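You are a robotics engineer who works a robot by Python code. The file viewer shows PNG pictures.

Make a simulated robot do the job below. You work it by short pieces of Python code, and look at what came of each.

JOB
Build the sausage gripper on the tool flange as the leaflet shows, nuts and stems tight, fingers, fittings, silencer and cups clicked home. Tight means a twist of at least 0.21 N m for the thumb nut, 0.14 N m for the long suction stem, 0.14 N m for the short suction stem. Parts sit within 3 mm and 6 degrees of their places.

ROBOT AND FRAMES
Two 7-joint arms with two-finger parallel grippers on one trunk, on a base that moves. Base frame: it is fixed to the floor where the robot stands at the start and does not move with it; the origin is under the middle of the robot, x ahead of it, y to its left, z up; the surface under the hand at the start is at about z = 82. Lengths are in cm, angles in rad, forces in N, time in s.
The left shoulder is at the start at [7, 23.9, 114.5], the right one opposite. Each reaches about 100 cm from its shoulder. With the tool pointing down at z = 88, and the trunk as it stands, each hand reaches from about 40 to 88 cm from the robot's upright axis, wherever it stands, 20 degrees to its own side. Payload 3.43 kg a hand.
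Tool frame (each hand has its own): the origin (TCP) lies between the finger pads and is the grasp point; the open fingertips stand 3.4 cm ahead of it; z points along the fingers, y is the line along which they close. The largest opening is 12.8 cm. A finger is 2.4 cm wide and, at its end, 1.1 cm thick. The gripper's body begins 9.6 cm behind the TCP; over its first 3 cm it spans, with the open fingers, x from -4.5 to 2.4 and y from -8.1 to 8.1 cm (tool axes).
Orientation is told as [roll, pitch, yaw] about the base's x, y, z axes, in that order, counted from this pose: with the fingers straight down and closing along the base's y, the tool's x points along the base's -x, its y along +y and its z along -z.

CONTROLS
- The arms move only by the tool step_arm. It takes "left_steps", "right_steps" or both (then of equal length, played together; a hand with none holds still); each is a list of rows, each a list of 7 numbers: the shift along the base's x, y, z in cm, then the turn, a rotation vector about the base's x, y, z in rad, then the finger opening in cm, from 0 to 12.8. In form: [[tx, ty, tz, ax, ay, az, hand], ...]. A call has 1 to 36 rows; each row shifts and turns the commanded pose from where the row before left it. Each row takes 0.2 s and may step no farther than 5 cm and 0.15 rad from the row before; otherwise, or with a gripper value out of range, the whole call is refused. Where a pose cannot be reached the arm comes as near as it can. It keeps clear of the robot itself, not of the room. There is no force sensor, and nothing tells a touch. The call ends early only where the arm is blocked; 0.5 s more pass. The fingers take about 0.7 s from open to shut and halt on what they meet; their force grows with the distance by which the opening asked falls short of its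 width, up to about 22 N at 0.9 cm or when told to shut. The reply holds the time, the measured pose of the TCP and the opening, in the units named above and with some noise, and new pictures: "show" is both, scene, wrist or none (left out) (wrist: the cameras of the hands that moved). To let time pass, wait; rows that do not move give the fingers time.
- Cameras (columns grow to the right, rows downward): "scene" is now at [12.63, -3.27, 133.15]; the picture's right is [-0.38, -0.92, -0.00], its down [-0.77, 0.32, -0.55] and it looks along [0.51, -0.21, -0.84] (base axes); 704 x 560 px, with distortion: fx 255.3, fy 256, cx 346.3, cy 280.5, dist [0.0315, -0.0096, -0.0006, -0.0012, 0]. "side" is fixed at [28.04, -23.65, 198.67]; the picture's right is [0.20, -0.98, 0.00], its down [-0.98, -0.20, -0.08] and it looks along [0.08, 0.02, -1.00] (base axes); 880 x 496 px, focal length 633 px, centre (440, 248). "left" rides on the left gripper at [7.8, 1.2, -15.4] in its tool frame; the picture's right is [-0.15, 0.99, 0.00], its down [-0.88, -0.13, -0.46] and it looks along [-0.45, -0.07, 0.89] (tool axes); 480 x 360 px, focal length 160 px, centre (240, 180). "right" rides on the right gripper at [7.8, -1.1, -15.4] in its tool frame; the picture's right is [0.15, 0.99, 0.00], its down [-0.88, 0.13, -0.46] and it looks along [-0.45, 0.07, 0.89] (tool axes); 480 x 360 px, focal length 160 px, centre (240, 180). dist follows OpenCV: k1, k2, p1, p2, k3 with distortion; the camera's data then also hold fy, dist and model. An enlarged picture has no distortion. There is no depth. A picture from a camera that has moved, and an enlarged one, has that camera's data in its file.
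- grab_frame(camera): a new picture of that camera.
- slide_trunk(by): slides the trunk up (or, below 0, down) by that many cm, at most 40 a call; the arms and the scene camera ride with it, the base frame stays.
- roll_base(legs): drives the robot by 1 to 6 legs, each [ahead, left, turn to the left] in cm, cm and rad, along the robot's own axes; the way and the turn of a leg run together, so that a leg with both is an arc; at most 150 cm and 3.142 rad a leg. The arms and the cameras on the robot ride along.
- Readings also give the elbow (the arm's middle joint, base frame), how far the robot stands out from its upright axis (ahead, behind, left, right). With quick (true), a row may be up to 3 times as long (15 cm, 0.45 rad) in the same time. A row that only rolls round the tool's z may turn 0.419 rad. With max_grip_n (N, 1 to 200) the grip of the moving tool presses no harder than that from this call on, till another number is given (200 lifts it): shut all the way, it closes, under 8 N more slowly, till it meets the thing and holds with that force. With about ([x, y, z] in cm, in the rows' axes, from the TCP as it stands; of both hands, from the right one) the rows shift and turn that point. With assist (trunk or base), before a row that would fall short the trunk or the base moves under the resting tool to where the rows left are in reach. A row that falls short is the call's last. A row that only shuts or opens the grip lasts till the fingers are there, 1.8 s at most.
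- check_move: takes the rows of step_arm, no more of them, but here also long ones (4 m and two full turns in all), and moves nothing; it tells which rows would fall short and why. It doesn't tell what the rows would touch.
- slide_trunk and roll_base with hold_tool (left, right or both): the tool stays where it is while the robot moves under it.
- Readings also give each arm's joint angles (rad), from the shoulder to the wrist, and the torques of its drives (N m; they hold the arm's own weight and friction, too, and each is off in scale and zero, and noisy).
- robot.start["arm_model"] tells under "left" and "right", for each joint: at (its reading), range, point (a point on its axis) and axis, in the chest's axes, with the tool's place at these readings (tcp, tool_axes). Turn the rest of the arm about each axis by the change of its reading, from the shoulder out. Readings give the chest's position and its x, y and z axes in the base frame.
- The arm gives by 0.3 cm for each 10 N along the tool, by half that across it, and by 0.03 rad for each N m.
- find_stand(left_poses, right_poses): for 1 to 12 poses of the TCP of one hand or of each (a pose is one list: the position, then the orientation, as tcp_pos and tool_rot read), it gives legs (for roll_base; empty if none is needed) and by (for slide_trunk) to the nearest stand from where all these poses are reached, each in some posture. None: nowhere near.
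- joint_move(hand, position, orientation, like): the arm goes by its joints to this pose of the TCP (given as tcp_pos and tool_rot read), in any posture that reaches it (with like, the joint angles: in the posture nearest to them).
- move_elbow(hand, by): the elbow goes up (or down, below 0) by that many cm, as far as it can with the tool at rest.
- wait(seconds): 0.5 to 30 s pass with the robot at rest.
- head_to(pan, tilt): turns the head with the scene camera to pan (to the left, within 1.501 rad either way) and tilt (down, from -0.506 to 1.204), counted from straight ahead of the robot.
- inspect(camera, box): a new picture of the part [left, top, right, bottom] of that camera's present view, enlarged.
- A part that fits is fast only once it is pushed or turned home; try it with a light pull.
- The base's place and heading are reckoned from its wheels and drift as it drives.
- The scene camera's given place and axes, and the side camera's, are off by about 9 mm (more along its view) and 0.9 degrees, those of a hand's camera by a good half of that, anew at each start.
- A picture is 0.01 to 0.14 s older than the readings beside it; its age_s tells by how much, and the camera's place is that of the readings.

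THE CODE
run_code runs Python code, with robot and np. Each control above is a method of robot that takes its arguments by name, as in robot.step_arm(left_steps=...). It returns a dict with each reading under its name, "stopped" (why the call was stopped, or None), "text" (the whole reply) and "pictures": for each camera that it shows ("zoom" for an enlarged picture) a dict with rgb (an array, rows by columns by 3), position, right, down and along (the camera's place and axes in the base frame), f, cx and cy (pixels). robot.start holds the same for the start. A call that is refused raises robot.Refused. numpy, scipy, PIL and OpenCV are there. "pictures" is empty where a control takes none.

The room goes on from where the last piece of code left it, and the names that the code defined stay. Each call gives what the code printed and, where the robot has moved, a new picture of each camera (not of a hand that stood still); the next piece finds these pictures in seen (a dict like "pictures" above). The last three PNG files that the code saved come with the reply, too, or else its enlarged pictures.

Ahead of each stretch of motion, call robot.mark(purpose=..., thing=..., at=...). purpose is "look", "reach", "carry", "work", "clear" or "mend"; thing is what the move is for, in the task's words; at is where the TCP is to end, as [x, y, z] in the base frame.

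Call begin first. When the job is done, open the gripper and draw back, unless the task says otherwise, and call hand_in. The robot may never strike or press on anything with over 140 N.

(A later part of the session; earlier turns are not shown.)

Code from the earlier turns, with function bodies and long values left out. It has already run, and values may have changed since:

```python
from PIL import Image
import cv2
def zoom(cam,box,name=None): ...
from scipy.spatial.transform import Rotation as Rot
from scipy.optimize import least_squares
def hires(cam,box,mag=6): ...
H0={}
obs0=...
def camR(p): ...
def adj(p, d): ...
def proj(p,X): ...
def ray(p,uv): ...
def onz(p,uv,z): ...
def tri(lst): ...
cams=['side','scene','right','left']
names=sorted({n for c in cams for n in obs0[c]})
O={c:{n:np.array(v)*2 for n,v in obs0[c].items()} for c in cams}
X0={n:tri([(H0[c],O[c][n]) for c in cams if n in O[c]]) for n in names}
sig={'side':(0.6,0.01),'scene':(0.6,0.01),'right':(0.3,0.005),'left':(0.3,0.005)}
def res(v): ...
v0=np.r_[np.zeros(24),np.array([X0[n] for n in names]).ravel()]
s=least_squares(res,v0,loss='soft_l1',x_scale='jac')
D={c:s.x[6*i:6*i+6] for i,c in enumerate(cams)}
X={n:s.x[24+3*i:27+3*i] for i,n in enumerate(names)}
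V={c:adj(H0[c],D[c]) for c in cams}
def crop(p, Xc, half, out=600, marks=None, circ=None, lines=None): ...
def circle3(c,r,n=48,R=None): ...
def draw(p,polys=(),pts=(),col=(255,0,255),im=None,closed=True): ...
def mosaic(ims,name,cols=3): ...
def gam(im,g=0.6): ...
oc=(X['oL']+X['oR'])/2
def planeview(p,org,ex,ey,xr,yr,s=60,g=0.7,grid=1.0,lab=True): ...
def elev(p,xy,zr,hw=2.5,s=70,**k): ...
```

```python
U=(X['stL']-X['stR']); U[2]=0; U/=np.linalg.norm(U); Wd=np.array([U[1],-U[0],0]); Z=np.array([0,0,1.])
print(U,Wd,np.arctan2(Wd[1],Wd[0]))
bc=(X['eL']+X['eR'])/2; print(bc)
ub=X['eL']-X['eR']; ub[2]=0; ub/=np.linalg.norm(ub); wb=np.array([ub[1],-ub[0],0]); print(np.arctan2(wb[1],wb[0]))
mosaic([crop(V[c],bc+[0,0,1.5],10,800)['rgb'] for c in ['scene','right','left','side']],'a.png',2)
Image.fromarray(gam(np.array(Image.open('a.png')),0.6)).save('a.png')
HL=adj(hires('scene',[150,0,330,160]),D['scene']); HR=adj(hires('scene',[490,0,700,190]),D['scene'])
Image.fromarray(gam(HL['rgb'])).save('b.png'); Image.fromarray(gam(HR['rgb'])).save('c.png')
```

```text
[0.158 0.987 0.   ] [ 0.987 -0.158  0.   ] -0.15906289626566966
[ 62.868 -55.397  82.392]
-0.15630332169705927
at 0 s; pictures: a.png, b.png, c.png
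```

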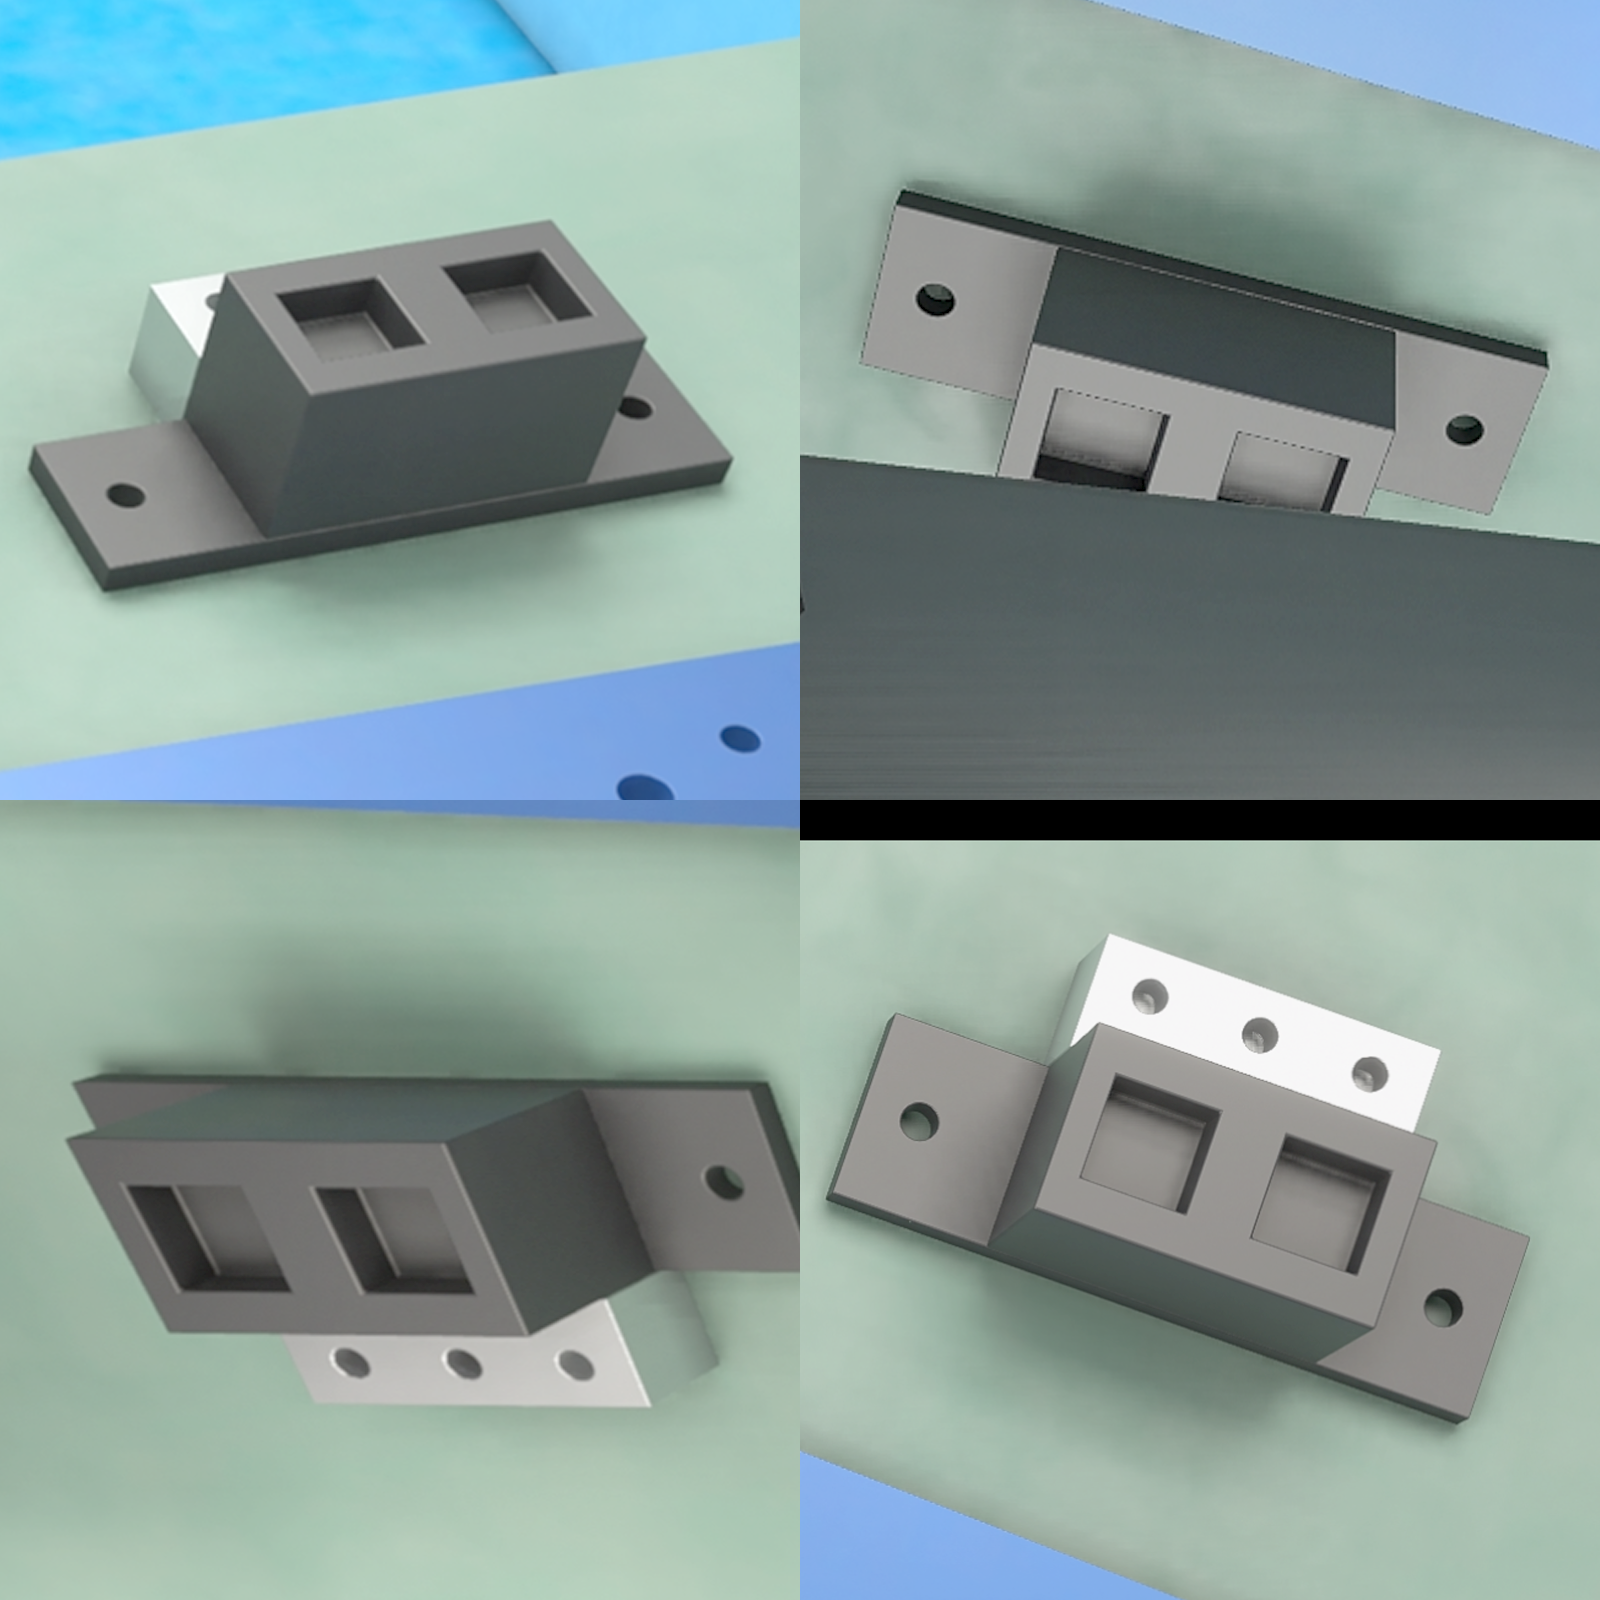

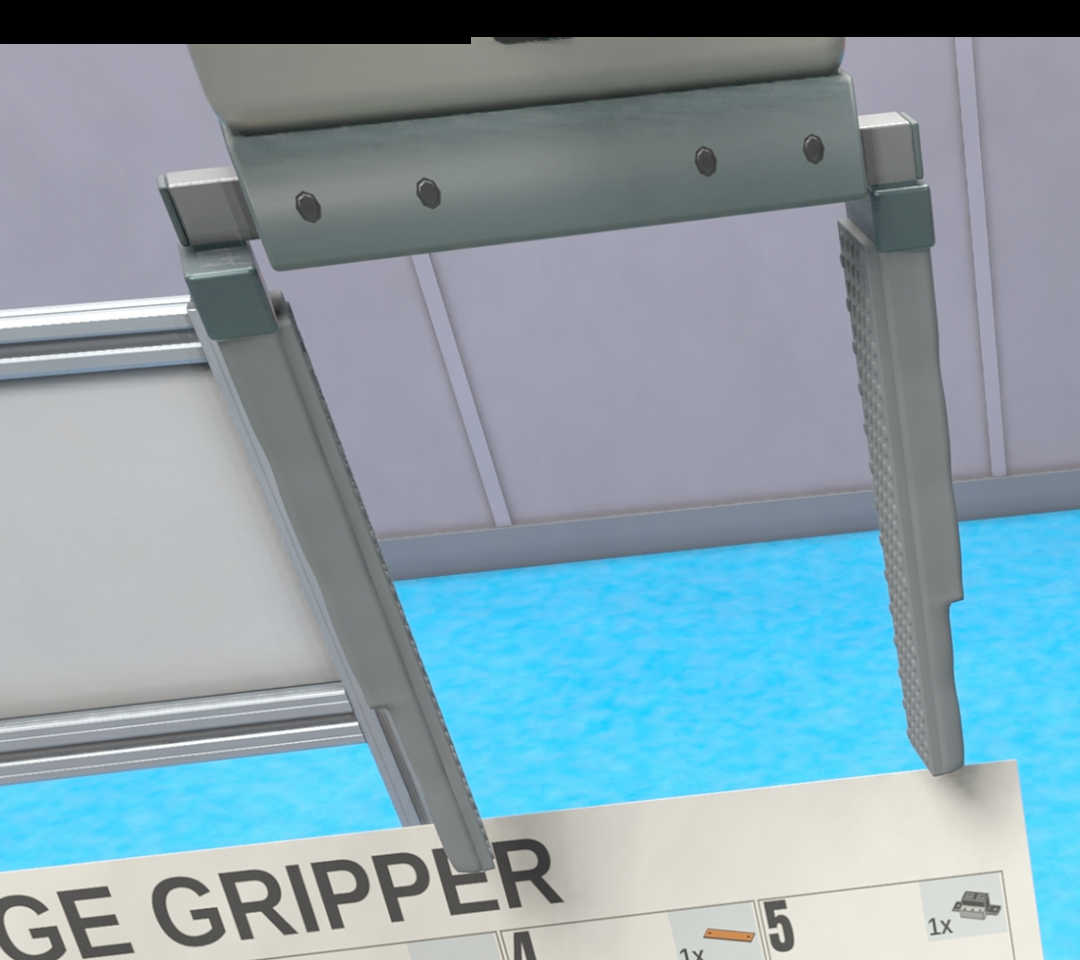

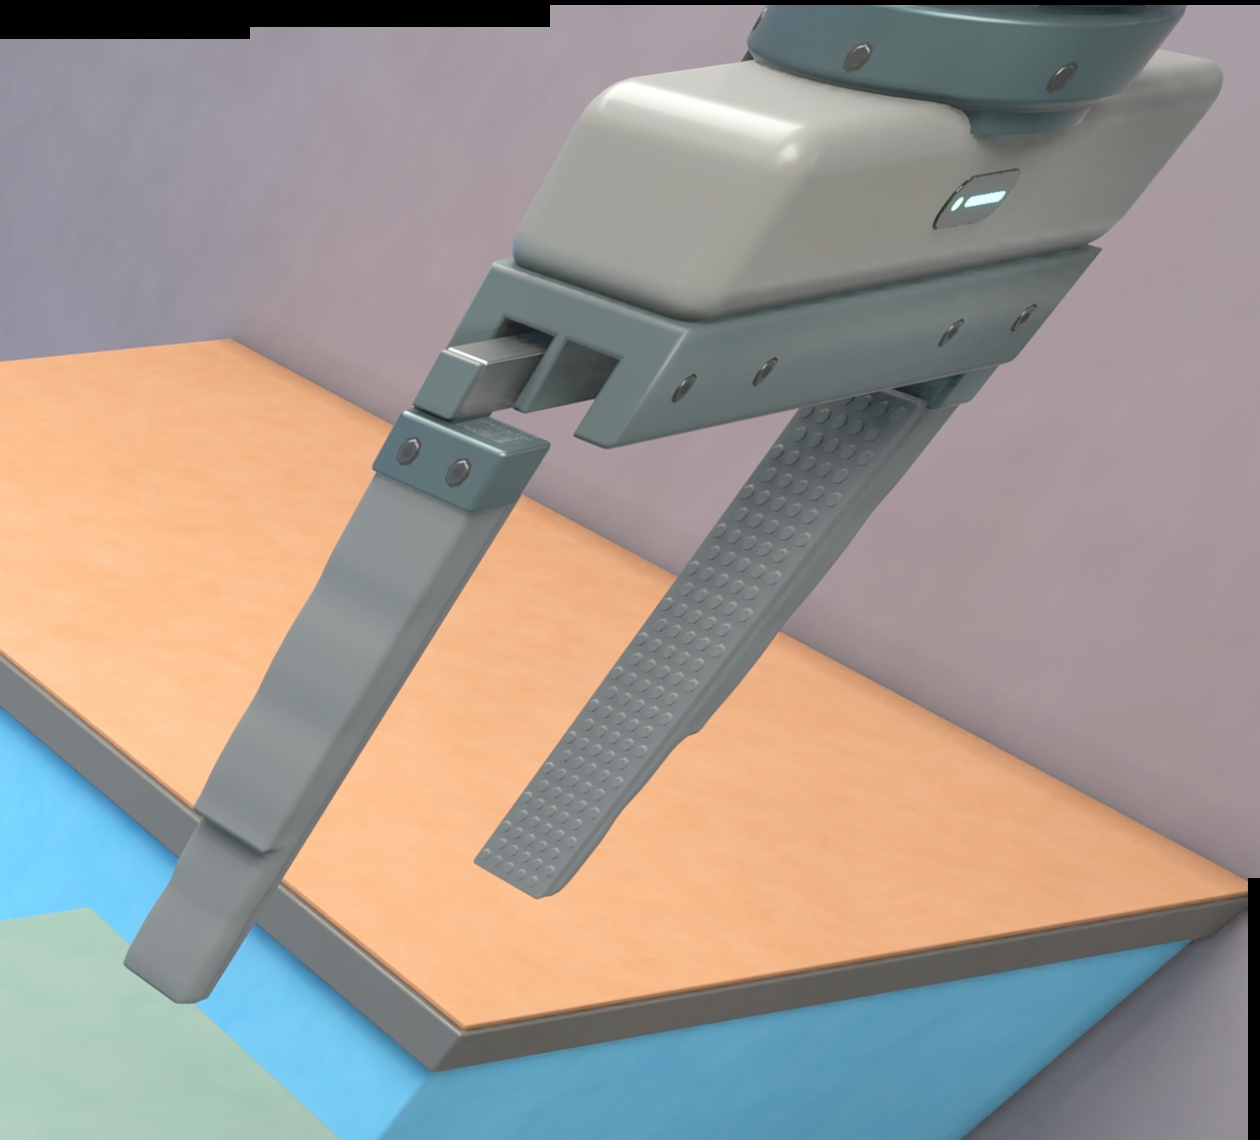

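```python
GR=hires('right',[80,130,400,300]); GL=hires('left',[80,130,400,325])
Image.fromarray(gam(GR['rgb'],0.55)).save('a.png'); Image.fromarray(gam(GL['rgb'],0.55)).save('b.png')
def toolR(rot):
    return Rot.from_euler('xyz',rot).as_matrix()@np.diag([-1.,1,-1])
for h in ['right','left']:
    R=toolR(robot.start[h+'_tool_rot']); t=np.array(robot.start[h+'_tcp_pos']); p=robot.start['pictures'][h]
    print(h,(p['position']-t)@R, (camR(p).T@R))
R=toolR(robot.start['left_tool_rot']); t=np.array(robot.start['left_tcp_pos'])
a=planeview(HL,t+R@[1.2,0,0],-R[:,1],-R[:,2],(-10,10),(-5,13),s=50)
R=toolR(robot.start['right_tool_rot']); t=np.array(robot.start['right_tcp_pos'])
b=planeview(HR,t+R@[0,7.6,0],R[:,0],-R[:,2],(-5,5),(-5,13),s=50)
mosaic([np.hstack([a,b])],'c.png')
```

```text
right [  7.652  -1.076 -15.358] [[ 0.144  0.99   0.001]
 [-0.88   0.129 -0.457]
 [-0.452  0.065  0.889]]
left [  7.627   1.389 -15.428] [[-0.147  0.989  0.003]
 [-0.88  -0.129 -0.457]
 [-0.451 -0.07   0.89 ]]
at 0 s; pictures: a.png, b.png, c.png
```

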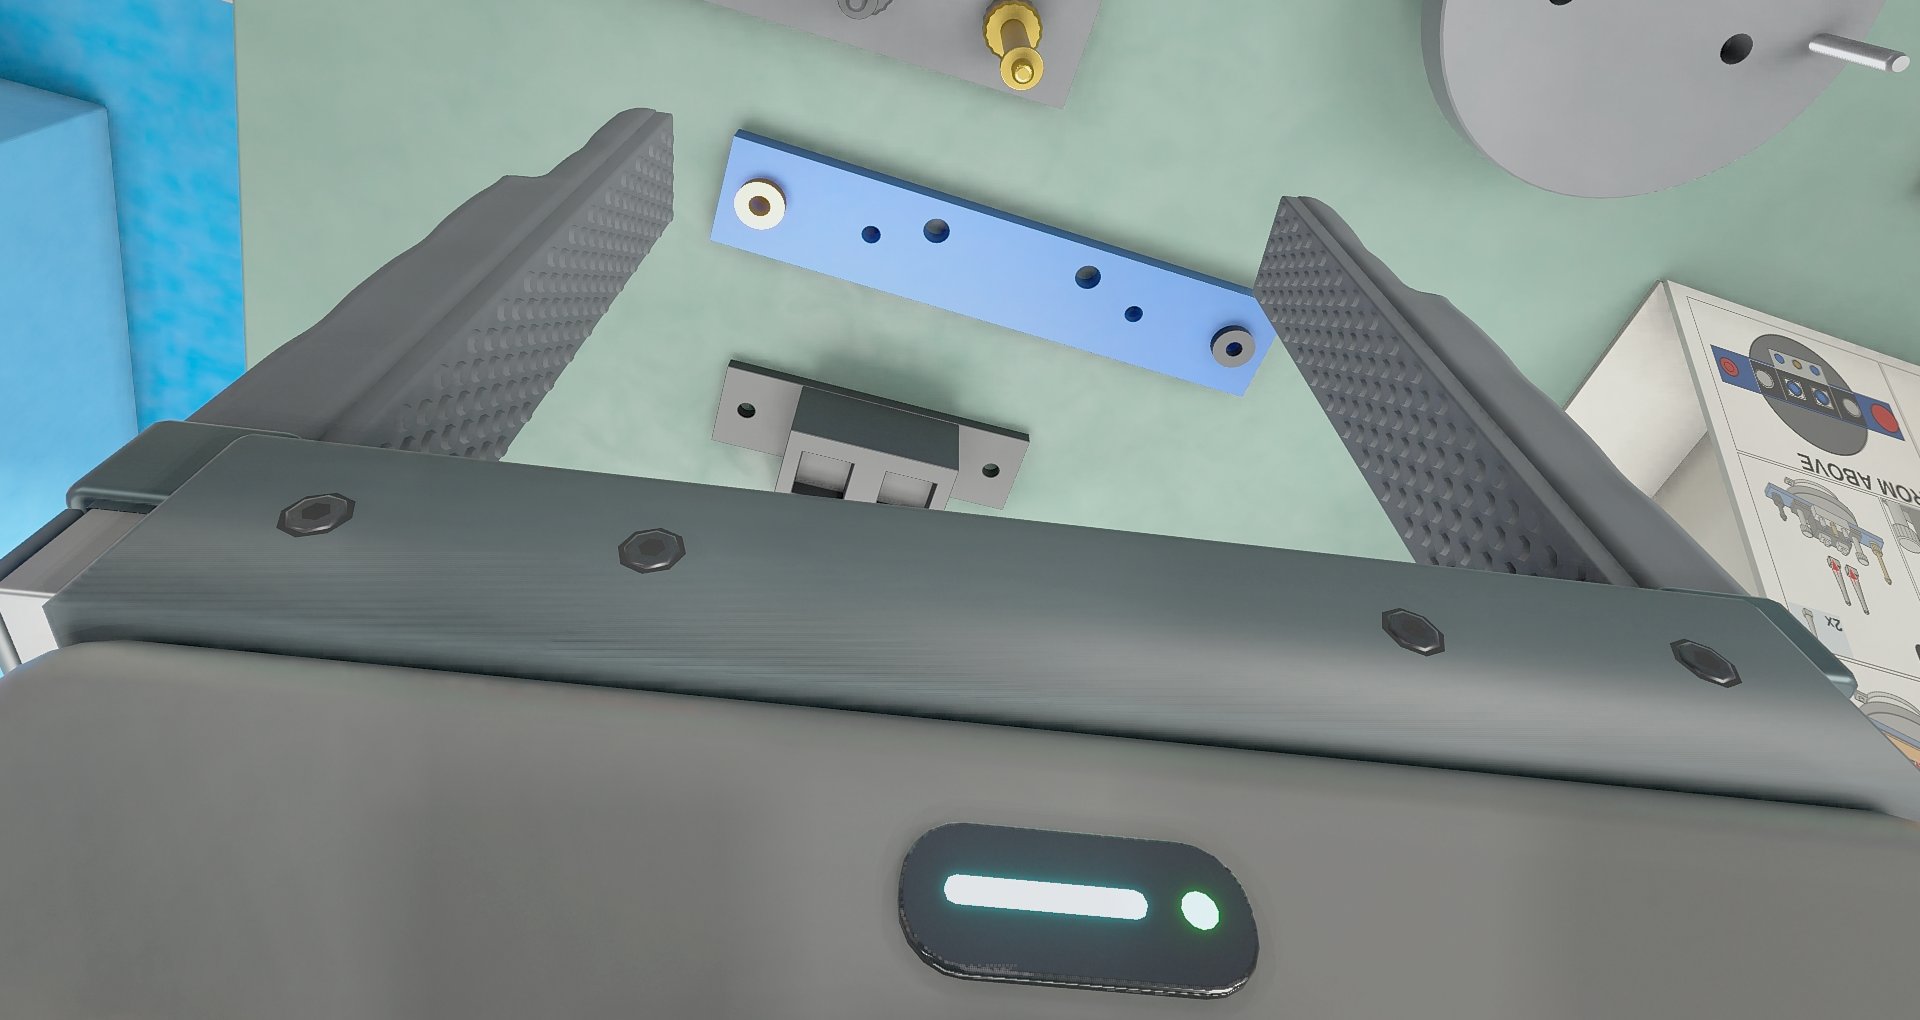

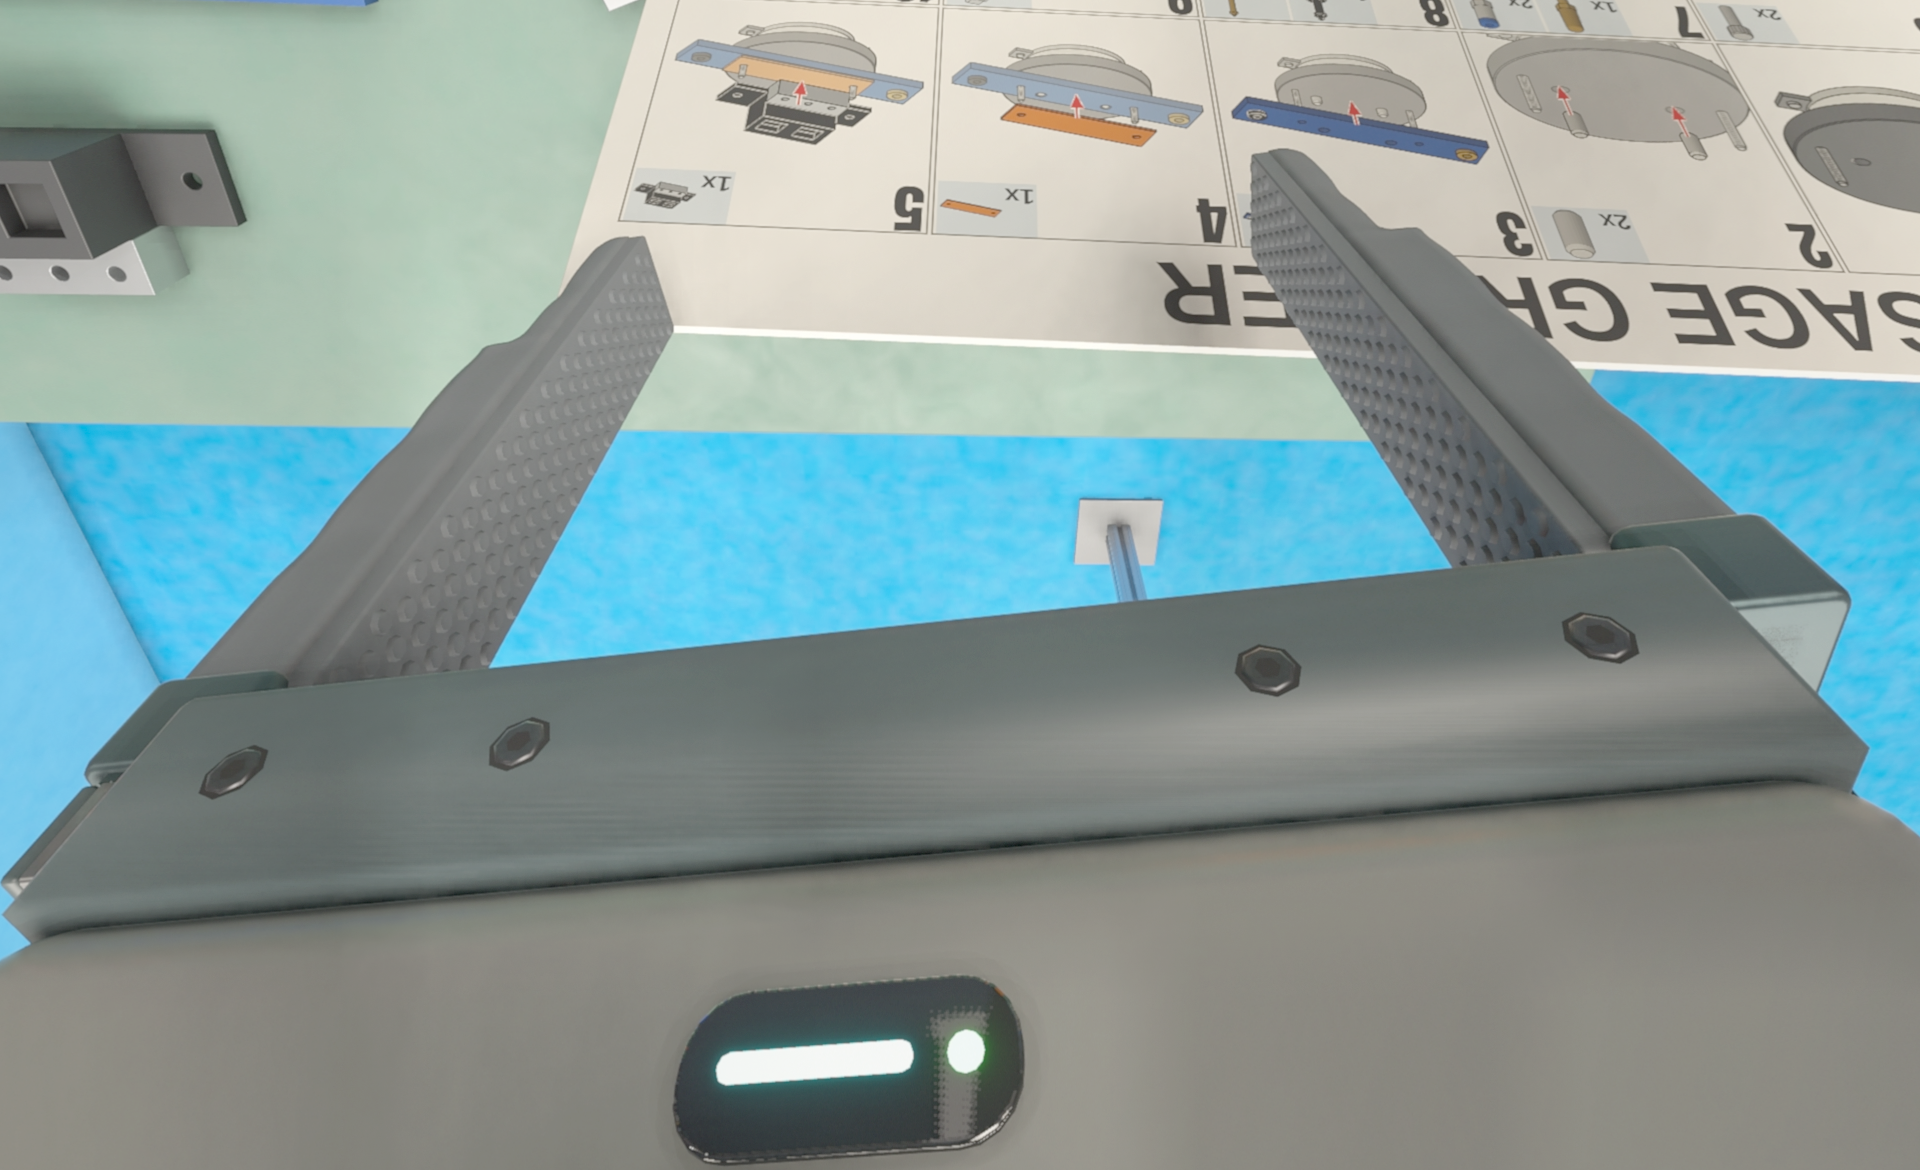

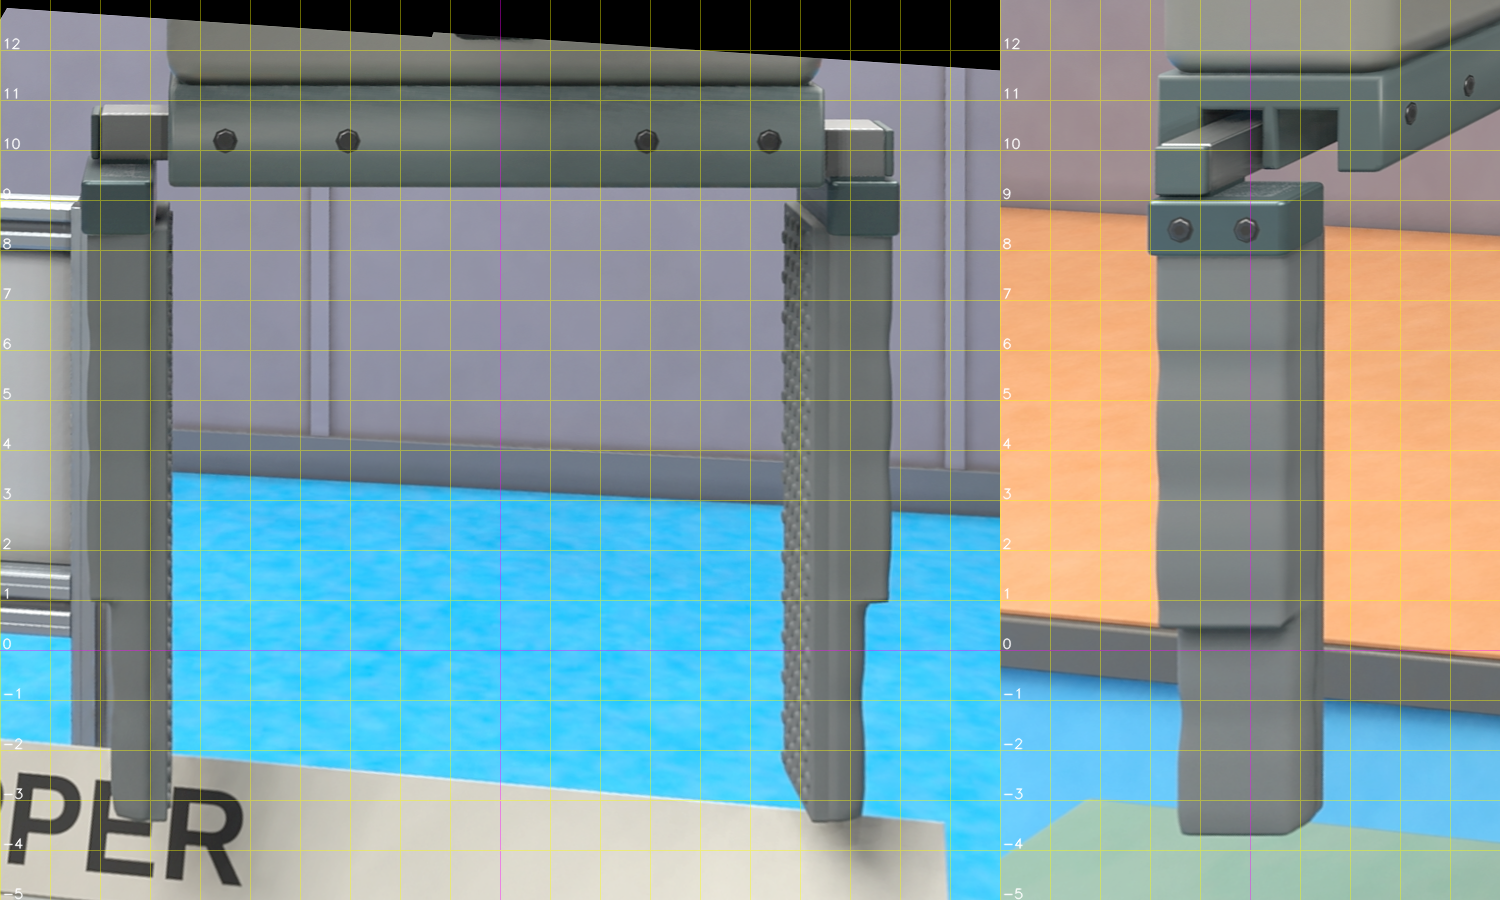

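```python
cs={c:crop(V[c],bc+[0,0,1.5],10,800) for c in ['scene','right','left','side']}
def T(**k):
    off={'scene':(0,0),'right':(800,0),'left':(0,800),'side':(800,800)}
    P=tri([(cs[c],np.array(v)-off[c]) for c,v in k.items()]); d=P-bc
    return np.array([d@ub,d@wb,P[2]])
print('blk nearL',T(scene=(311,395),right=(1394,431),left=(446,1144),side=(1035,1208)))
print('blk nearR',T(scene=(645,338),right=(1032,344),left=(67,1138),side=(1373,1328)))
print('blk farL',T(scene=(227,273),left=(528,1334),side=(1099,1023)))
print('blk farR',T(scene=(552,220),left=(168,1331),side=(1437,1141)))
print('pkL nearL',T(scene=(322,362),right=(1347,458),left=(432,1187),side=(1080,1177)))
print('pkL farR',T(scene=(381,277),left=(366,1292),side=(1222,1110)))
print('pkR nearR',T(scene=(591,316),right=(1056,389),left=(122,1184),side=(1359,1275)))
print('pkR farL',T(scene=(441,266),left=(291,1290),side=(1286,1134)))
print('pk floor',T(scene=(365,314),side=(1203,1129),left=(385,1277)))
print('man farL',T(scene=(152,283),left=(651,1406),side=(1109,934)))
print('man farR',T(left=(316,1402),side=(1440,1050)))
print('ear nearL',T(scene=(107,570),right=(1548,369),left=(750,1091),side=(835,1191)))
print('ear nearR',T(scene=(733,457),right=(896,205),left=(73,1082),side=(1468,1416)))
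print('ear nearL bottom',T(scene=(103,591),right=(1546,352),left=(767,1082),side=(826,1200)))
for n in ['m1','m2','m3']: d=X[n]-bc; print(n,d@ub,d@wb,X[n][2])
# bar corners
def T2(**k): return tri([(V[c],np.array(v)*2) for c,v in k.items()])
print('bar',T2(side=(1221,184),scene=(846,209),left=(423,392)),T2(side=(1188,266),scene=(865,248),left=(414,326)),T2(side=(1659,355),scene=(1132,162),left=(101,379),right=(325,511)),T2(scene=(1164,199),left=(67,312),right=(337,460)))
print('leaflet low R',T2(side=(875,271),scene=(685,357),left=(610,239),right=(804,531)),'low L',T2(side=(254,28),scene=(139,453),left=(1114,265)))
s0=adj(robot.start['pictures']['side'],D['side'])
print('leaflet top R',tri([(HL,(1017,760)),(s0,(454,65))]))
print('rack',T2(side=(1280,731),scene=(1172,451),right=(582,213)),T2(side=(1688,881),scene=(1469,383),right=(236,84)),T2(side=(1377,447),scene=(1053,271),right=(502,444),left=(207,236)))
```

```text
blk nearL [ 4.329 -2.434 86.538]
blk nearR [-4.369 -2.437 86.541]
blk farL [ 4.328  2.421 86.564]
blk farR [-4.392  2.455 86.543]
pkL nearL [ 3.517 -1.326 86.503]
pkL farR [ 0.766  1.394 86.502]
pkR nearR [-3.584 -1.329 86.553]
pkR farL [-0.84   1.323 86.606]
pk floor [ 0.931  1.132 85.823]
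man farL [ 4.382  5.557 84.214]
man farR [-4.363  5.59  84.133]
ear nearL [ 8.458 -2.419 82.336]
ear nearR [-8.457 -2.437 82.366]
ear nearL bottom [ 8.458 -2.482 81.704]
m1 2.895258835046825 4.398408589305677 84.16310332602559
m2 -0.0359726941173786 4.428043547287926 84.07132407465949
m3 -2.929808659557019 4.450041295089272 84.08739590114985
bar [ 56.982 -36.034  82.613] [ 51.584 -34.807  82.746] [ 51.64  -64.369  82.85 ] [ 46.235 -63.378  82.903]
leaflet low R [ 47.598 -15.995  82.204] low L [55.278 25.061 82.472]
leaflet top R [ 62.38  -18.929 108.189]
rack [ 24.644 -45.6    82.876] [ 20.52  -71.177  82.653] [ 42.796 -48.33   82.792]
at 0 s; pictures: none, as the robot has not moved
```

```python
AM=robot.start['arm_model']
def fk(h,q,full=False):
    m=AM[h]; R=np.eye(3); t=np.zeros(3); pts=[];axs=[]
    for i in range(7):
        a=np.array(m['axis'][i]); a=a/np.linalg.norm(a); p=np.array(m['point'][i])
        pts.append(R@p+t); axs.append(R@a)
        Ri=Rot.from_rotvec(a*(q[i]-m['at'][i])).as_matrix()
        t=R@(p-Ri@p)+t; R=R@Ri
    Rt=R@np.array(m['tool_axes']).T; pt=R@np.array(m['tcp'])+t
    return (pt,Rt,np.array(pts),np.array(axs)) if full else (pt,Rt)
def ik(h,p,yaw,q0,chest,wm=0.3):
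    Rg=toolR([0,0,yaw]); rg=np.array(AM[h]['range']); mid=rg.mean(1); half=(rg[:,1]-rg[:,0])/2
    def f(q):
        pt,Rt=fk(h,q)
        return np.r_[(pt+chest-p)*3,60*Rot.from_matrix(Rt@Rg.T).as_rotvec(),wm*((q-mid)/half)**3]
    s=least_squares(f,np.clip(q0,rg[:,0]+1e-3,rg[:,1]-1e-3),bounds=(rg[:,0],rg[:,1]))
    q=s.x; return q,np.linalg.norm(s.fun[:6])/3,np.minimum(q-rg[:,0],rg[:,1]-q)
qR=np.array(robot.start['right_joint angles']); qL=np.array(robot.start['left_joint angles'])
tg={'right':dict(pin=(27,-49,86.5),sil=(24,-68.6,88),silhi=(24,-68.6,100),bar=(51.6,-49.6,85.5),body=(63,-55.4,87),fl=(33.7,-26.2,90),flhi=(33.7,-26.2,110),stG=(35.7,-13.9,92),stGhi=(35.7,-13.9,108),stK=(31.7,-38.5,92),man=(30,-25.6,95),jawA=(57,-23.5,86),org=(40,3,86),jawB=(36.5,26,86),capA=(49.5,21.3,86)),
 'left':dict(org=(40,3,86),fl=(33.7,-26.2,92),flhi=(33.7,-28.4,110),jawB=(36.5,26,86),capB=(29.4,10.3,86),capA=(49.5,21.3,86))}
for ch in [(-10,-5,114.4),(-10,-5,124),(-12,-10,120),(-14,-5,114.4)]:
    print('chest',ch)
    for h in tg:
        for n,p in tg[h].items():
            q,e,mg=ik(h,np.array(p,float),-0.16,qR if h=='right' else qL,np.array(ch))
            print('  ',h,n,np.round(q,2),'err %.2f'%e,'min margin %.2f j%d'%(mg.min(),mg.argmin()+1))
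```

```text
chest (-10, -5, 114.4)
   right pin [ 1.02  1.52 -1.16  2.34  1.46 -1.49  0.98] err 0.00 min margin 0.17 j4
   right sil [-0.7   1.25  0.87  1.96  1.4  -1.8   0.3 ] err 0.00 min margin 0.21 j6
   right silhi [ 0.52  2.01 -0.66  1.94  1.89 -1.35  0.24] err 0.00 min margin 0.56 j2
   right bar [ 1.5   1.04 -1.61  1.57  1.54 -1.47  0.7 ] err 0.00 min margin 0.54 j6
   right body [ 1.51  0.78 -1.57  0.91  1.56 -1.51  0.29] err 0.00 min margin 0.50 j6
   right fl [-1.    2.45  0.79  2.33  1.66 -1.    1.6 ] err 0.00 min margin 0.11 j2
   right flhi [-0.68  2.39  1.02  2.19  2.16 -1.34  1.34] err 0.00 min margin 0.18 j2
   right stG [-1.15  2.57  1.1   2.24  1.71 -1.07  1.72] err 2.95 min margin 0.00 j2
   right stGhi [-1.15  2.57  1.56  2.1   1.98 -1.53  1.69] err 1.20 min margin 0.00 j2
   right stK [-0.7   2.18  0.48  2.35  1.7  -1.04  1.25] err 0.00 min margin 0.16 j4
   right man [-0.89  2.43  0.86  2.43  1.77 -1.06  1.64] err 0.00 min margin 0.08 j4
   right jawA [-1.15  2.57  0.8   1.72  1.87 -0.85  1.08] err 5.12 min margin 0.00 j1
   right org [-1.15  2.57  0.99  2.22  1.58 -0.62  1.74] err 16.73 min margin 0.00 j2
   right jawB [-1.15  2.57  1.08  2.29  1.51 -0.42  1.9 ] err 34.39 min margin 0.00 j2
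   right capA [-1.15  2.57  1.04  2.13  1.57 -0.43  1.71] err 32.24 min margin 0.00 j2
   left org [ 1.65  0.47 -1.81  2.03 -1.6   1.36 -1.75] err 0.00 min margin 0.48 j4
   left fl [ 1.74 -0.21 -1.71  1.59 -1.4   1.39 -1.53] err 0.00 min margin 0.19 j2
   left flhi [ 2.1  -0.25 -1.64  1.38 -1.03  1.48 -1.71] err 0.00 min margin 0.15 j2
   left jawB [ 1.56  1.07 -1.71  2.22 -1.66  1.46 -2.15] err 0.00 min margin 0.29 j4
   left capB [ 1.63  0.67 -1.81  2.42 -1.7   1.4  -1.55] err 0.00 min margin 0.10 j4
   left capA [ 1.6   0.8  -1.75  1.8  -1.58  1.41 -2.3 ] err 0.00 min margin 0.59 j6
chest (-10, -5, 124)
   right pin [ 0.77  1.46 -1.17  2.27  1.24 -1.32  0.99] err 0.00 min margin 0.24 j4
   right sil [-0.65  1.19  0.62  1.91  1.27 -1.61  0.27] err 0.00 min margin 0.40 j6
   right silhi [-0.71  1.26  0.93  1.97  1.43 -1.84  0.31] err 0.00 min margin 0.17 j6
   right bar [ 1.26  1.   -1.51  1.5   1.42 -1.36  0.67] err 0.00 min margin 0.64 j6
   right body [ 1.32  0.73 -1.44  0.82  1.46 -1.41  0.24] err 0.00 min margin 0.59 j6
   right fl [ 1.42  0.85 -1.73  2.28  1.32 -1.43  1.62] err 0.00 min margin 0.23 j4
   right flhi [-0.81  2.4   0.91  2.29  1.94 -1.16  1.45] err 0.00 min margin 0.16 j2
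   right stG [-1.15  2.57  0.82  2.27  1.5  -0.76  1.75] err 6.29 min margin 0.00 j1
   right stGhi [-1.15  2.57  1.29  2.2   1.83 -1.27  1.7 ] err 1.71 min margin 0.00 j1
   right stK [-0.94  2.25  0.41  2.32  1.42 -0.85  1.41] err 0.00 min margin 0.19 j4
   right man [-1.09  2.48  0.75  2.43  1.44 -0.96  1.81] err 0.00 min margin 0.06 j1
   right jawA [ 1.37  0.53 -1.64  1.43  1.42 -1.38  1.08] err 0.00 min margin 0.63 j6
   right org [-1.15  2.57  0.81  2.24  1.42 -0.47  1.79] err 21.00 min margin 0.00 j1
   right jawB [ 1.22 -0.4  -1.57  1.14  1.22 -1.53  1.71] err 0.90 min margin 0.00 j2
   right capA [-1.15  2.57  0.91  2.15  1.46 -0.36  1.76] err 36.16 min margin 0.00 j2
   left org [ 1.44  0.46 -1.82  1.96 -1.8   1.34 -1.76] err 0.00 min margin 0.55 j4
   left fl [ 1.52 -0.22 -1.75  1.56 -1.62  1.4  -1.51] err 0.00 min margin 0.19 j2
   left flhi [ 1.91 -0.26 -1.67  1.48 -1.22  1.42 -1.6 ] err 0.00 min margin 0.14 j2
   left jawB [ 1.31  1.04 -1.69  2.15 -1.87  1.36 -2.16] err 0.00 min margin 0.36 j4
   left capB [ 1.37  0.67 -1.83  2.34 -1.95  1.41 -1.58] err 0.00 min margin 0.18 j4
   left capA [ 1.41  0.77 -1.74  1.74 -1.73  1.32 -2.31] err 0.00 min margin 0.69 j6
chest (-12, -10, 120)
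   right pin [ 1.13  1.36 -1.42  2.33  1.32 -1.43  1.14] err 0.00 min margin 0.18 j4
   right sil [-0.62  1.28  0.59  2.03  1.34 -1.63  0.45] err 0.00 min margin 0.37 j6
   right silhi [-0.63  1.36  0.89  2.06  1.54 -1.87  0.5 ] err 0.00 min margin 0.14 j6
   right bar [ 1.38  0.92 -1.58  1.52  1.47 -1.41  0.77] err 0.00 min margin 0.60 j6
   right body [ 1.41  0.68 -1.51  0.86  1.5  -1.46  0.34] err 0.00 min margin 0.55 j6
   right fl [-1.15  2.57  0.82  2.25  1.54 -0.93  1.71] err 0.98 min margin 0.00 j1
   right flhi [-0.85  2.51  1.07  2.18  2.04 -1.24  1.47] err 0.00 min margin 0.06 j2
   right stG [-1.15  2.57  0.96  2.23  1.6  -0.81  1.71] err 8.09 min margin 0.00 j1
   right stGhi [-1.15  2.57  1.39  2.13  1.88 -1.26  1.67] err 4.71 min margin 0.00 j1
   right stK [-0.95  2.33  0.58  2.31  1.56 -0.92  1.45] err 0.00 min margin 0.20 j4
   right man [-1.09  2.57  0.93  2.36  1.62 -1.03  1.8 ] err 0.00 min margin 0.00 j2
   right jawA [-1.15  2.57  0.72  1.79  1.79 -0.62  1.17] err 10.77 min margin 0.00 j1
   right org [ 1.47 -0.01 -1.73  1.56  1.47 -1.41  1.74] err 0.00 min margin 0.40 j2
   right jawB [ 1.32 -0.4  -1.57  1.14  1.3  -1.4   1.7 ] err 4.18 min margin 0.00 j2
   right capA [-1.15  2.57  0.99  2.13  1.5  -0.36  1.75] err 38.78 min margin 0.00 j2
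   left org [ 1.52  0.58 -1.8   1.99 -1.72  1.35 -1.87] err 0.00 min margin 0.53 j4
   left fl [ 1.63 -0.1  -1.76  1.68 -1.53  1.37 -1.54] err 0.00 min margin 0.30 j2
   left flhi [ 1.99 -0.14 -1.67  1.56 -1.14  1.43 -1.66] err 0.00 min margin 0.27 j2
   left jawB [ 1.4   1.13 -1.66  2.09 -1.76  1.4  -2.32] err 0.00 min margin 0.42 j4
   left capB [ 1.45  0.82 -1.79  2.35 -1.84  1.42 -1.74] err 0.00 min margin 0.16 j4
   left capA [ 1.48  0.84 -1.72  1.68 -1.65  1.36 -2.45] err 0.00 min margin 0.55 j7
chest (-14, -5, 114.4)
   right pin [-0.58  1.98  0.17  2.24  1.59 -1.02  0.98] err 0.00 min margin 0.28 j4
   right sil [-0.58  1.35  0.69  1.88  1.42 -1.72  0.33] err 0.00 min margin 0.28 j6
   right silhi [-0.55  1.44  0.92  1.86  1.57 -1.95  0.36] err 0.00 min margin 0.05 j6
   right bar [ 1.5   0.95 -1.61  1.41  1.55 -1.47  0.62] err 0.00 min margin 0.54 j6
   right body [ 1.49  0.61 -1.47  0.56  1.49 -1.54  0.11] err 0.00 min margin 0.47 j6
   right fl [-1.02  2.47  0.81  2.21  1.72 -1.01  1.49] err 0.00 min margin 0.09 j2
   right flhi [-0.73  2.42  1.02  2.07  2.14 -1.36  1.27] err 0.00 min margin 0.15 j2
   right stG [-1.15  2.57  1.08  2.14  1.74 -1.06  1.61] err 3.39 min margin 0.00 j2
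   right stGhi [-1.15  2.57  1.52  2.    1.96 -1.52  1.58] err 1.67 min margin 0.00 j2
   right stK [-0.77  2.22  0.53  2.23  1.76 -1.03  1.18] err 0.00 min margin 0.28 j4
   right man [-0.91  2.44  0.86  2.31  1.8  -1.08  1.53] err 0.00 min margin 0.13 j2
   right jawA [-1.15  2.57  0.79  1.65  1.9  -0.8   1.02] err 7.00 min margin 0.00 j1
   right org [-1.15  2.57  0.98  2.16  1.61 -0.61  1.66] err 17.31 min margin 0.00 j2
   right jawB [-1.15  2.57  1.08  2.25  1.52 -0.41  1.85] err 34.70 min margin 0.00 j2
   right capA [-1.15  2.57  1.03  2.08  1.58 -0.42  1.66] err 33.14 min margin 0.00 j1
   left org [ 1.64  0.46 -1.8   1.9  -1.57  1.36 -1.86] err 0.00 min margin 0.61 j4
   left fl [ 1.72 -0.21 -1.72  1.48 -1.4   1.41 -1.64] err 0.00 min margin 0.19 j2
   left flhi [ 2.07 -0.26 -1.66  1.27 -1.05  1.52 -1.81] err 0.00 min margin 0.14 j2
   left jawB [ 1.58  1.02 -1.72  2.09 -1.64  1.44 -2.22] err 0.00 min margin 0.42 j4
   left capB [ 1.63  0.68 -1.81  2.3  -1.67  1.4  -1.67] err 0.00 min margin 0.21 j4
   left capA [ 1.6   0.74 -1.75  1.65 -1.56  1.41 -2.39] err 0.00 min margin 0.59 j6
at 0 s; pictures: none, as the robot has not moved
```

```python
from scipy.ndimage import map_coordinates, gaussian_filter1d
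def sampn(img,pts,nrm,S,step=0.5,tw=1.5):
    # colour profiles along normals -> gradient magnitude
    ts=np.arange(-S,S+1e-6,step); tan=np.c_[-nrm[:,1],nrm[:,0]]
    acc=0
    for o in (-tw,0,tw):
        P=pts[:,None,:]+nrm[:,None,:]*ts[None,:,None]+o*tan[:,None,:]-0.5
        acc=acc+cv2.remap(img,P[...,0].astype(np.float32),P[...,1].astype(np.float32),cv2.INTER_LINEAR,borderMode=cv2.BORDER_REPLICATE)
    g=gaussian_filter1d(acc/3,0.8/step,axis=1,order=1)/step
    return ts,g
def fimg(p):
    if '_f' not in p or p['_f'].shape[:2]!=p['rgb'].shape[:2] or p.get('_id')!=id(p['rgb']):
        p['_f']=(255*(p['rgb']/255.)**0.8).astype(np.float32); p['_id']=id(p['rgb'])
    return p['_f']
def curve2(p,P):
    uv=proj(p,P); t=np.roll(uv,-1,0)-np.roll(uv,1,0); n=np.c_[t[:,1],-t[:,0]]; n/=np.linalg.norm(n,axis=1)[:,None]+1e-9
    if np.mean(np.sum(n*(uv-uv.mean(0)),1))<0: n=-n
    return uv,n
def edgemag(g,pol):
    if pol==0: return np.linalg.norm(g,axis=2)
    return np.maximum(pol*g.sum(2)/1.732,0)
def fitc(p,c,r,S=6,pol=0,arc=None,n=64,shift0=(0,0),R=None,fixr=False):
    """fit image of a horizontal circle; pol=+1 dark inside, -1 bright inside. returns uv of centre, radius, quality"""
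    img=fimg(p); c=np.array(c,float)
    P=circle3(c,r,n,R); uv,nr=curve2(p,P); c2=proj(p,c)[0]
    keep=np.ones(n,bool)
    if arc is not None: keep=arc(P-c)
    h,w=img.shape[:2]
    keep&=(uv[:,0]>3)&(uv[:,0]<w-3)&(uv[:,1]>3)&(uv[:,1]<h-3)
    if keep.sum()<10: return None
    uv=uv[keep]; nr=nr[keep]; rad=np.sum((uv-c2)*nr,1)
    sh=np.array(shift0,float); sc=0.
    # coarse vote
    ts,g=sampn(img,uv+sh,nr,S*1.5+2); m=edgemag(g,pol); m=np.sqrt(m)
    best=(-1,0,0)
    gx=np.arange(-S,S+.1,1.0); DX,DY=np.meshgrid(gx,gx); dd=np.c_[DX.ravel(),DY.ravel()]; dd=dd[np.hypot(*dd.T)<=S]
    off=dd@nr.T
    idx=np.clip(np.round((off-ts[0])/0.5).astype(int),0,len(ts)-1)
    score=m[np.arange(len(uv))[None,:],idx].mean(1)
    sh=sh+dd[score.argmax()]
    for it in range(4):
        s2=3.5 if it<2 else 2.5
        ts,g=sampn(img,uv+sh+nr*(rad*sc)[:,None],nr,s2+1); m=edgemag(g,pol)
        k=(m*np.exp(-.5*(ts/s2)**2)).argmax(1); k=np.clip(k,1,len(ts)-2); i=np.arange(len(k))
        for _ in range(3):
            k=np.clip(k+(m[i,np.minimum(k+1,len(ts)-1)]>m[i,k]).astype(int)-(m[i,k-1]>m[i,k]).astype(int),1,len(ts)-2)
        a,b,cc=m[i,k-1],m[i,k],m[i,k+1]; den=a-2*b+cc
        t=ts[k]+0.5*np.clip(np.where(den<-1e-6,0.5*(a-cc)/np.minimum(den,-1e-6),0),-1,1)
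        w0=np.minimum(b/(np.median(b)+1e-6),1.0)
        A=np.c_[nr,rad*(0 if fixr else 1)]; ww=w0.copy()
        for _ in range(6):
            x=np.linalg.lstsq(np.r_[A*np.sqrt(ww)[:,None],np.diag([.02,.02,.5])],np.r_[t*np.sqrt(ww),0,0,0],rcond=None)[0]; e=t-A@x; ww=w0/(1+(e/0.5)**2)
        sh=sh+x[:2]; sc+=x[2]
    return dict(uv=c2+sh,sh=sh,r=r*(1+sc),q=float(np.mean((np.abs(e)<0.7)&(b>2.0))),mag=float(np.median(b)),pts=uv+sh+nr*(rad*sc+e)[:,None],cur=uv+sh+nr*(rad*sc)[:,None])
def showfit(p,f,half=None,out=200,txt=''):
    c=f['uv']; half=half or np.abs(f['cur']-c).max()*1.5+4; s=out/(2*half)
    M=np.array([[s,0,-(c[0]-half)*s+0.5*s-0.5],[0,s,-(c[1]-half)*s+0.5*s-0.5]])
    im=gam(cv2.warpAffine(p['rgb'],M,(out,out),flags=cv2.INTER_CUBIC),0.7)
    for u,v in (f['cur']-c+half)*s-0.5: cv2.circle(im,(int(round(u)),int(round(v))),1,(255,0,255),-1)
    cv2.putText(im,txt,(2,12),0,0.42,(255,255,0),1,cv2.LINE_AA); return im
RAD=dict(fhL=(.63,1),fhR=(.63,1),stL=(.29,-1),stR=(.29,-1),bbK=(.42,1),bbG=(.52,1),bsK=(.47,1),bsG=(.47,1),bdK=(.65,1),bdG=(.65,1),eL=(.47,1),eR=(.47,1),m1=(.45,1),m2=(.45,1),m3=(.45,1),oL=(.47,1),oR=(.47,1),
 capA=(.68,-1),capB=(.68,-1),pin1=(.47,-1),pin2=(.47,-1),fit1=(.28,1),fit2=(.28,1),cupB=(2.08,0),cupS=(1.4,0),nut1=(1.25,0),nut2=(1.25,0),fin1=(.5,-1),fin2=(.5,-1))
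ims=[];O2={c:{} for c in cams}
for n,(r,pol) in RAD.items():
    for c in cams:
        if n in O[c]:
            f=fitc(V[c],X[n],r,S=5,pol=pol)
            ims.append(showfit(V[c],f,out=150,txt='%s %s %.2f %.2f'%(n,c[:2],f['r'],f['q']))); O2[c][n]=f
mosaic(ims,'a.png',11)
```

```text
at 0 s; pictures: a.png
```

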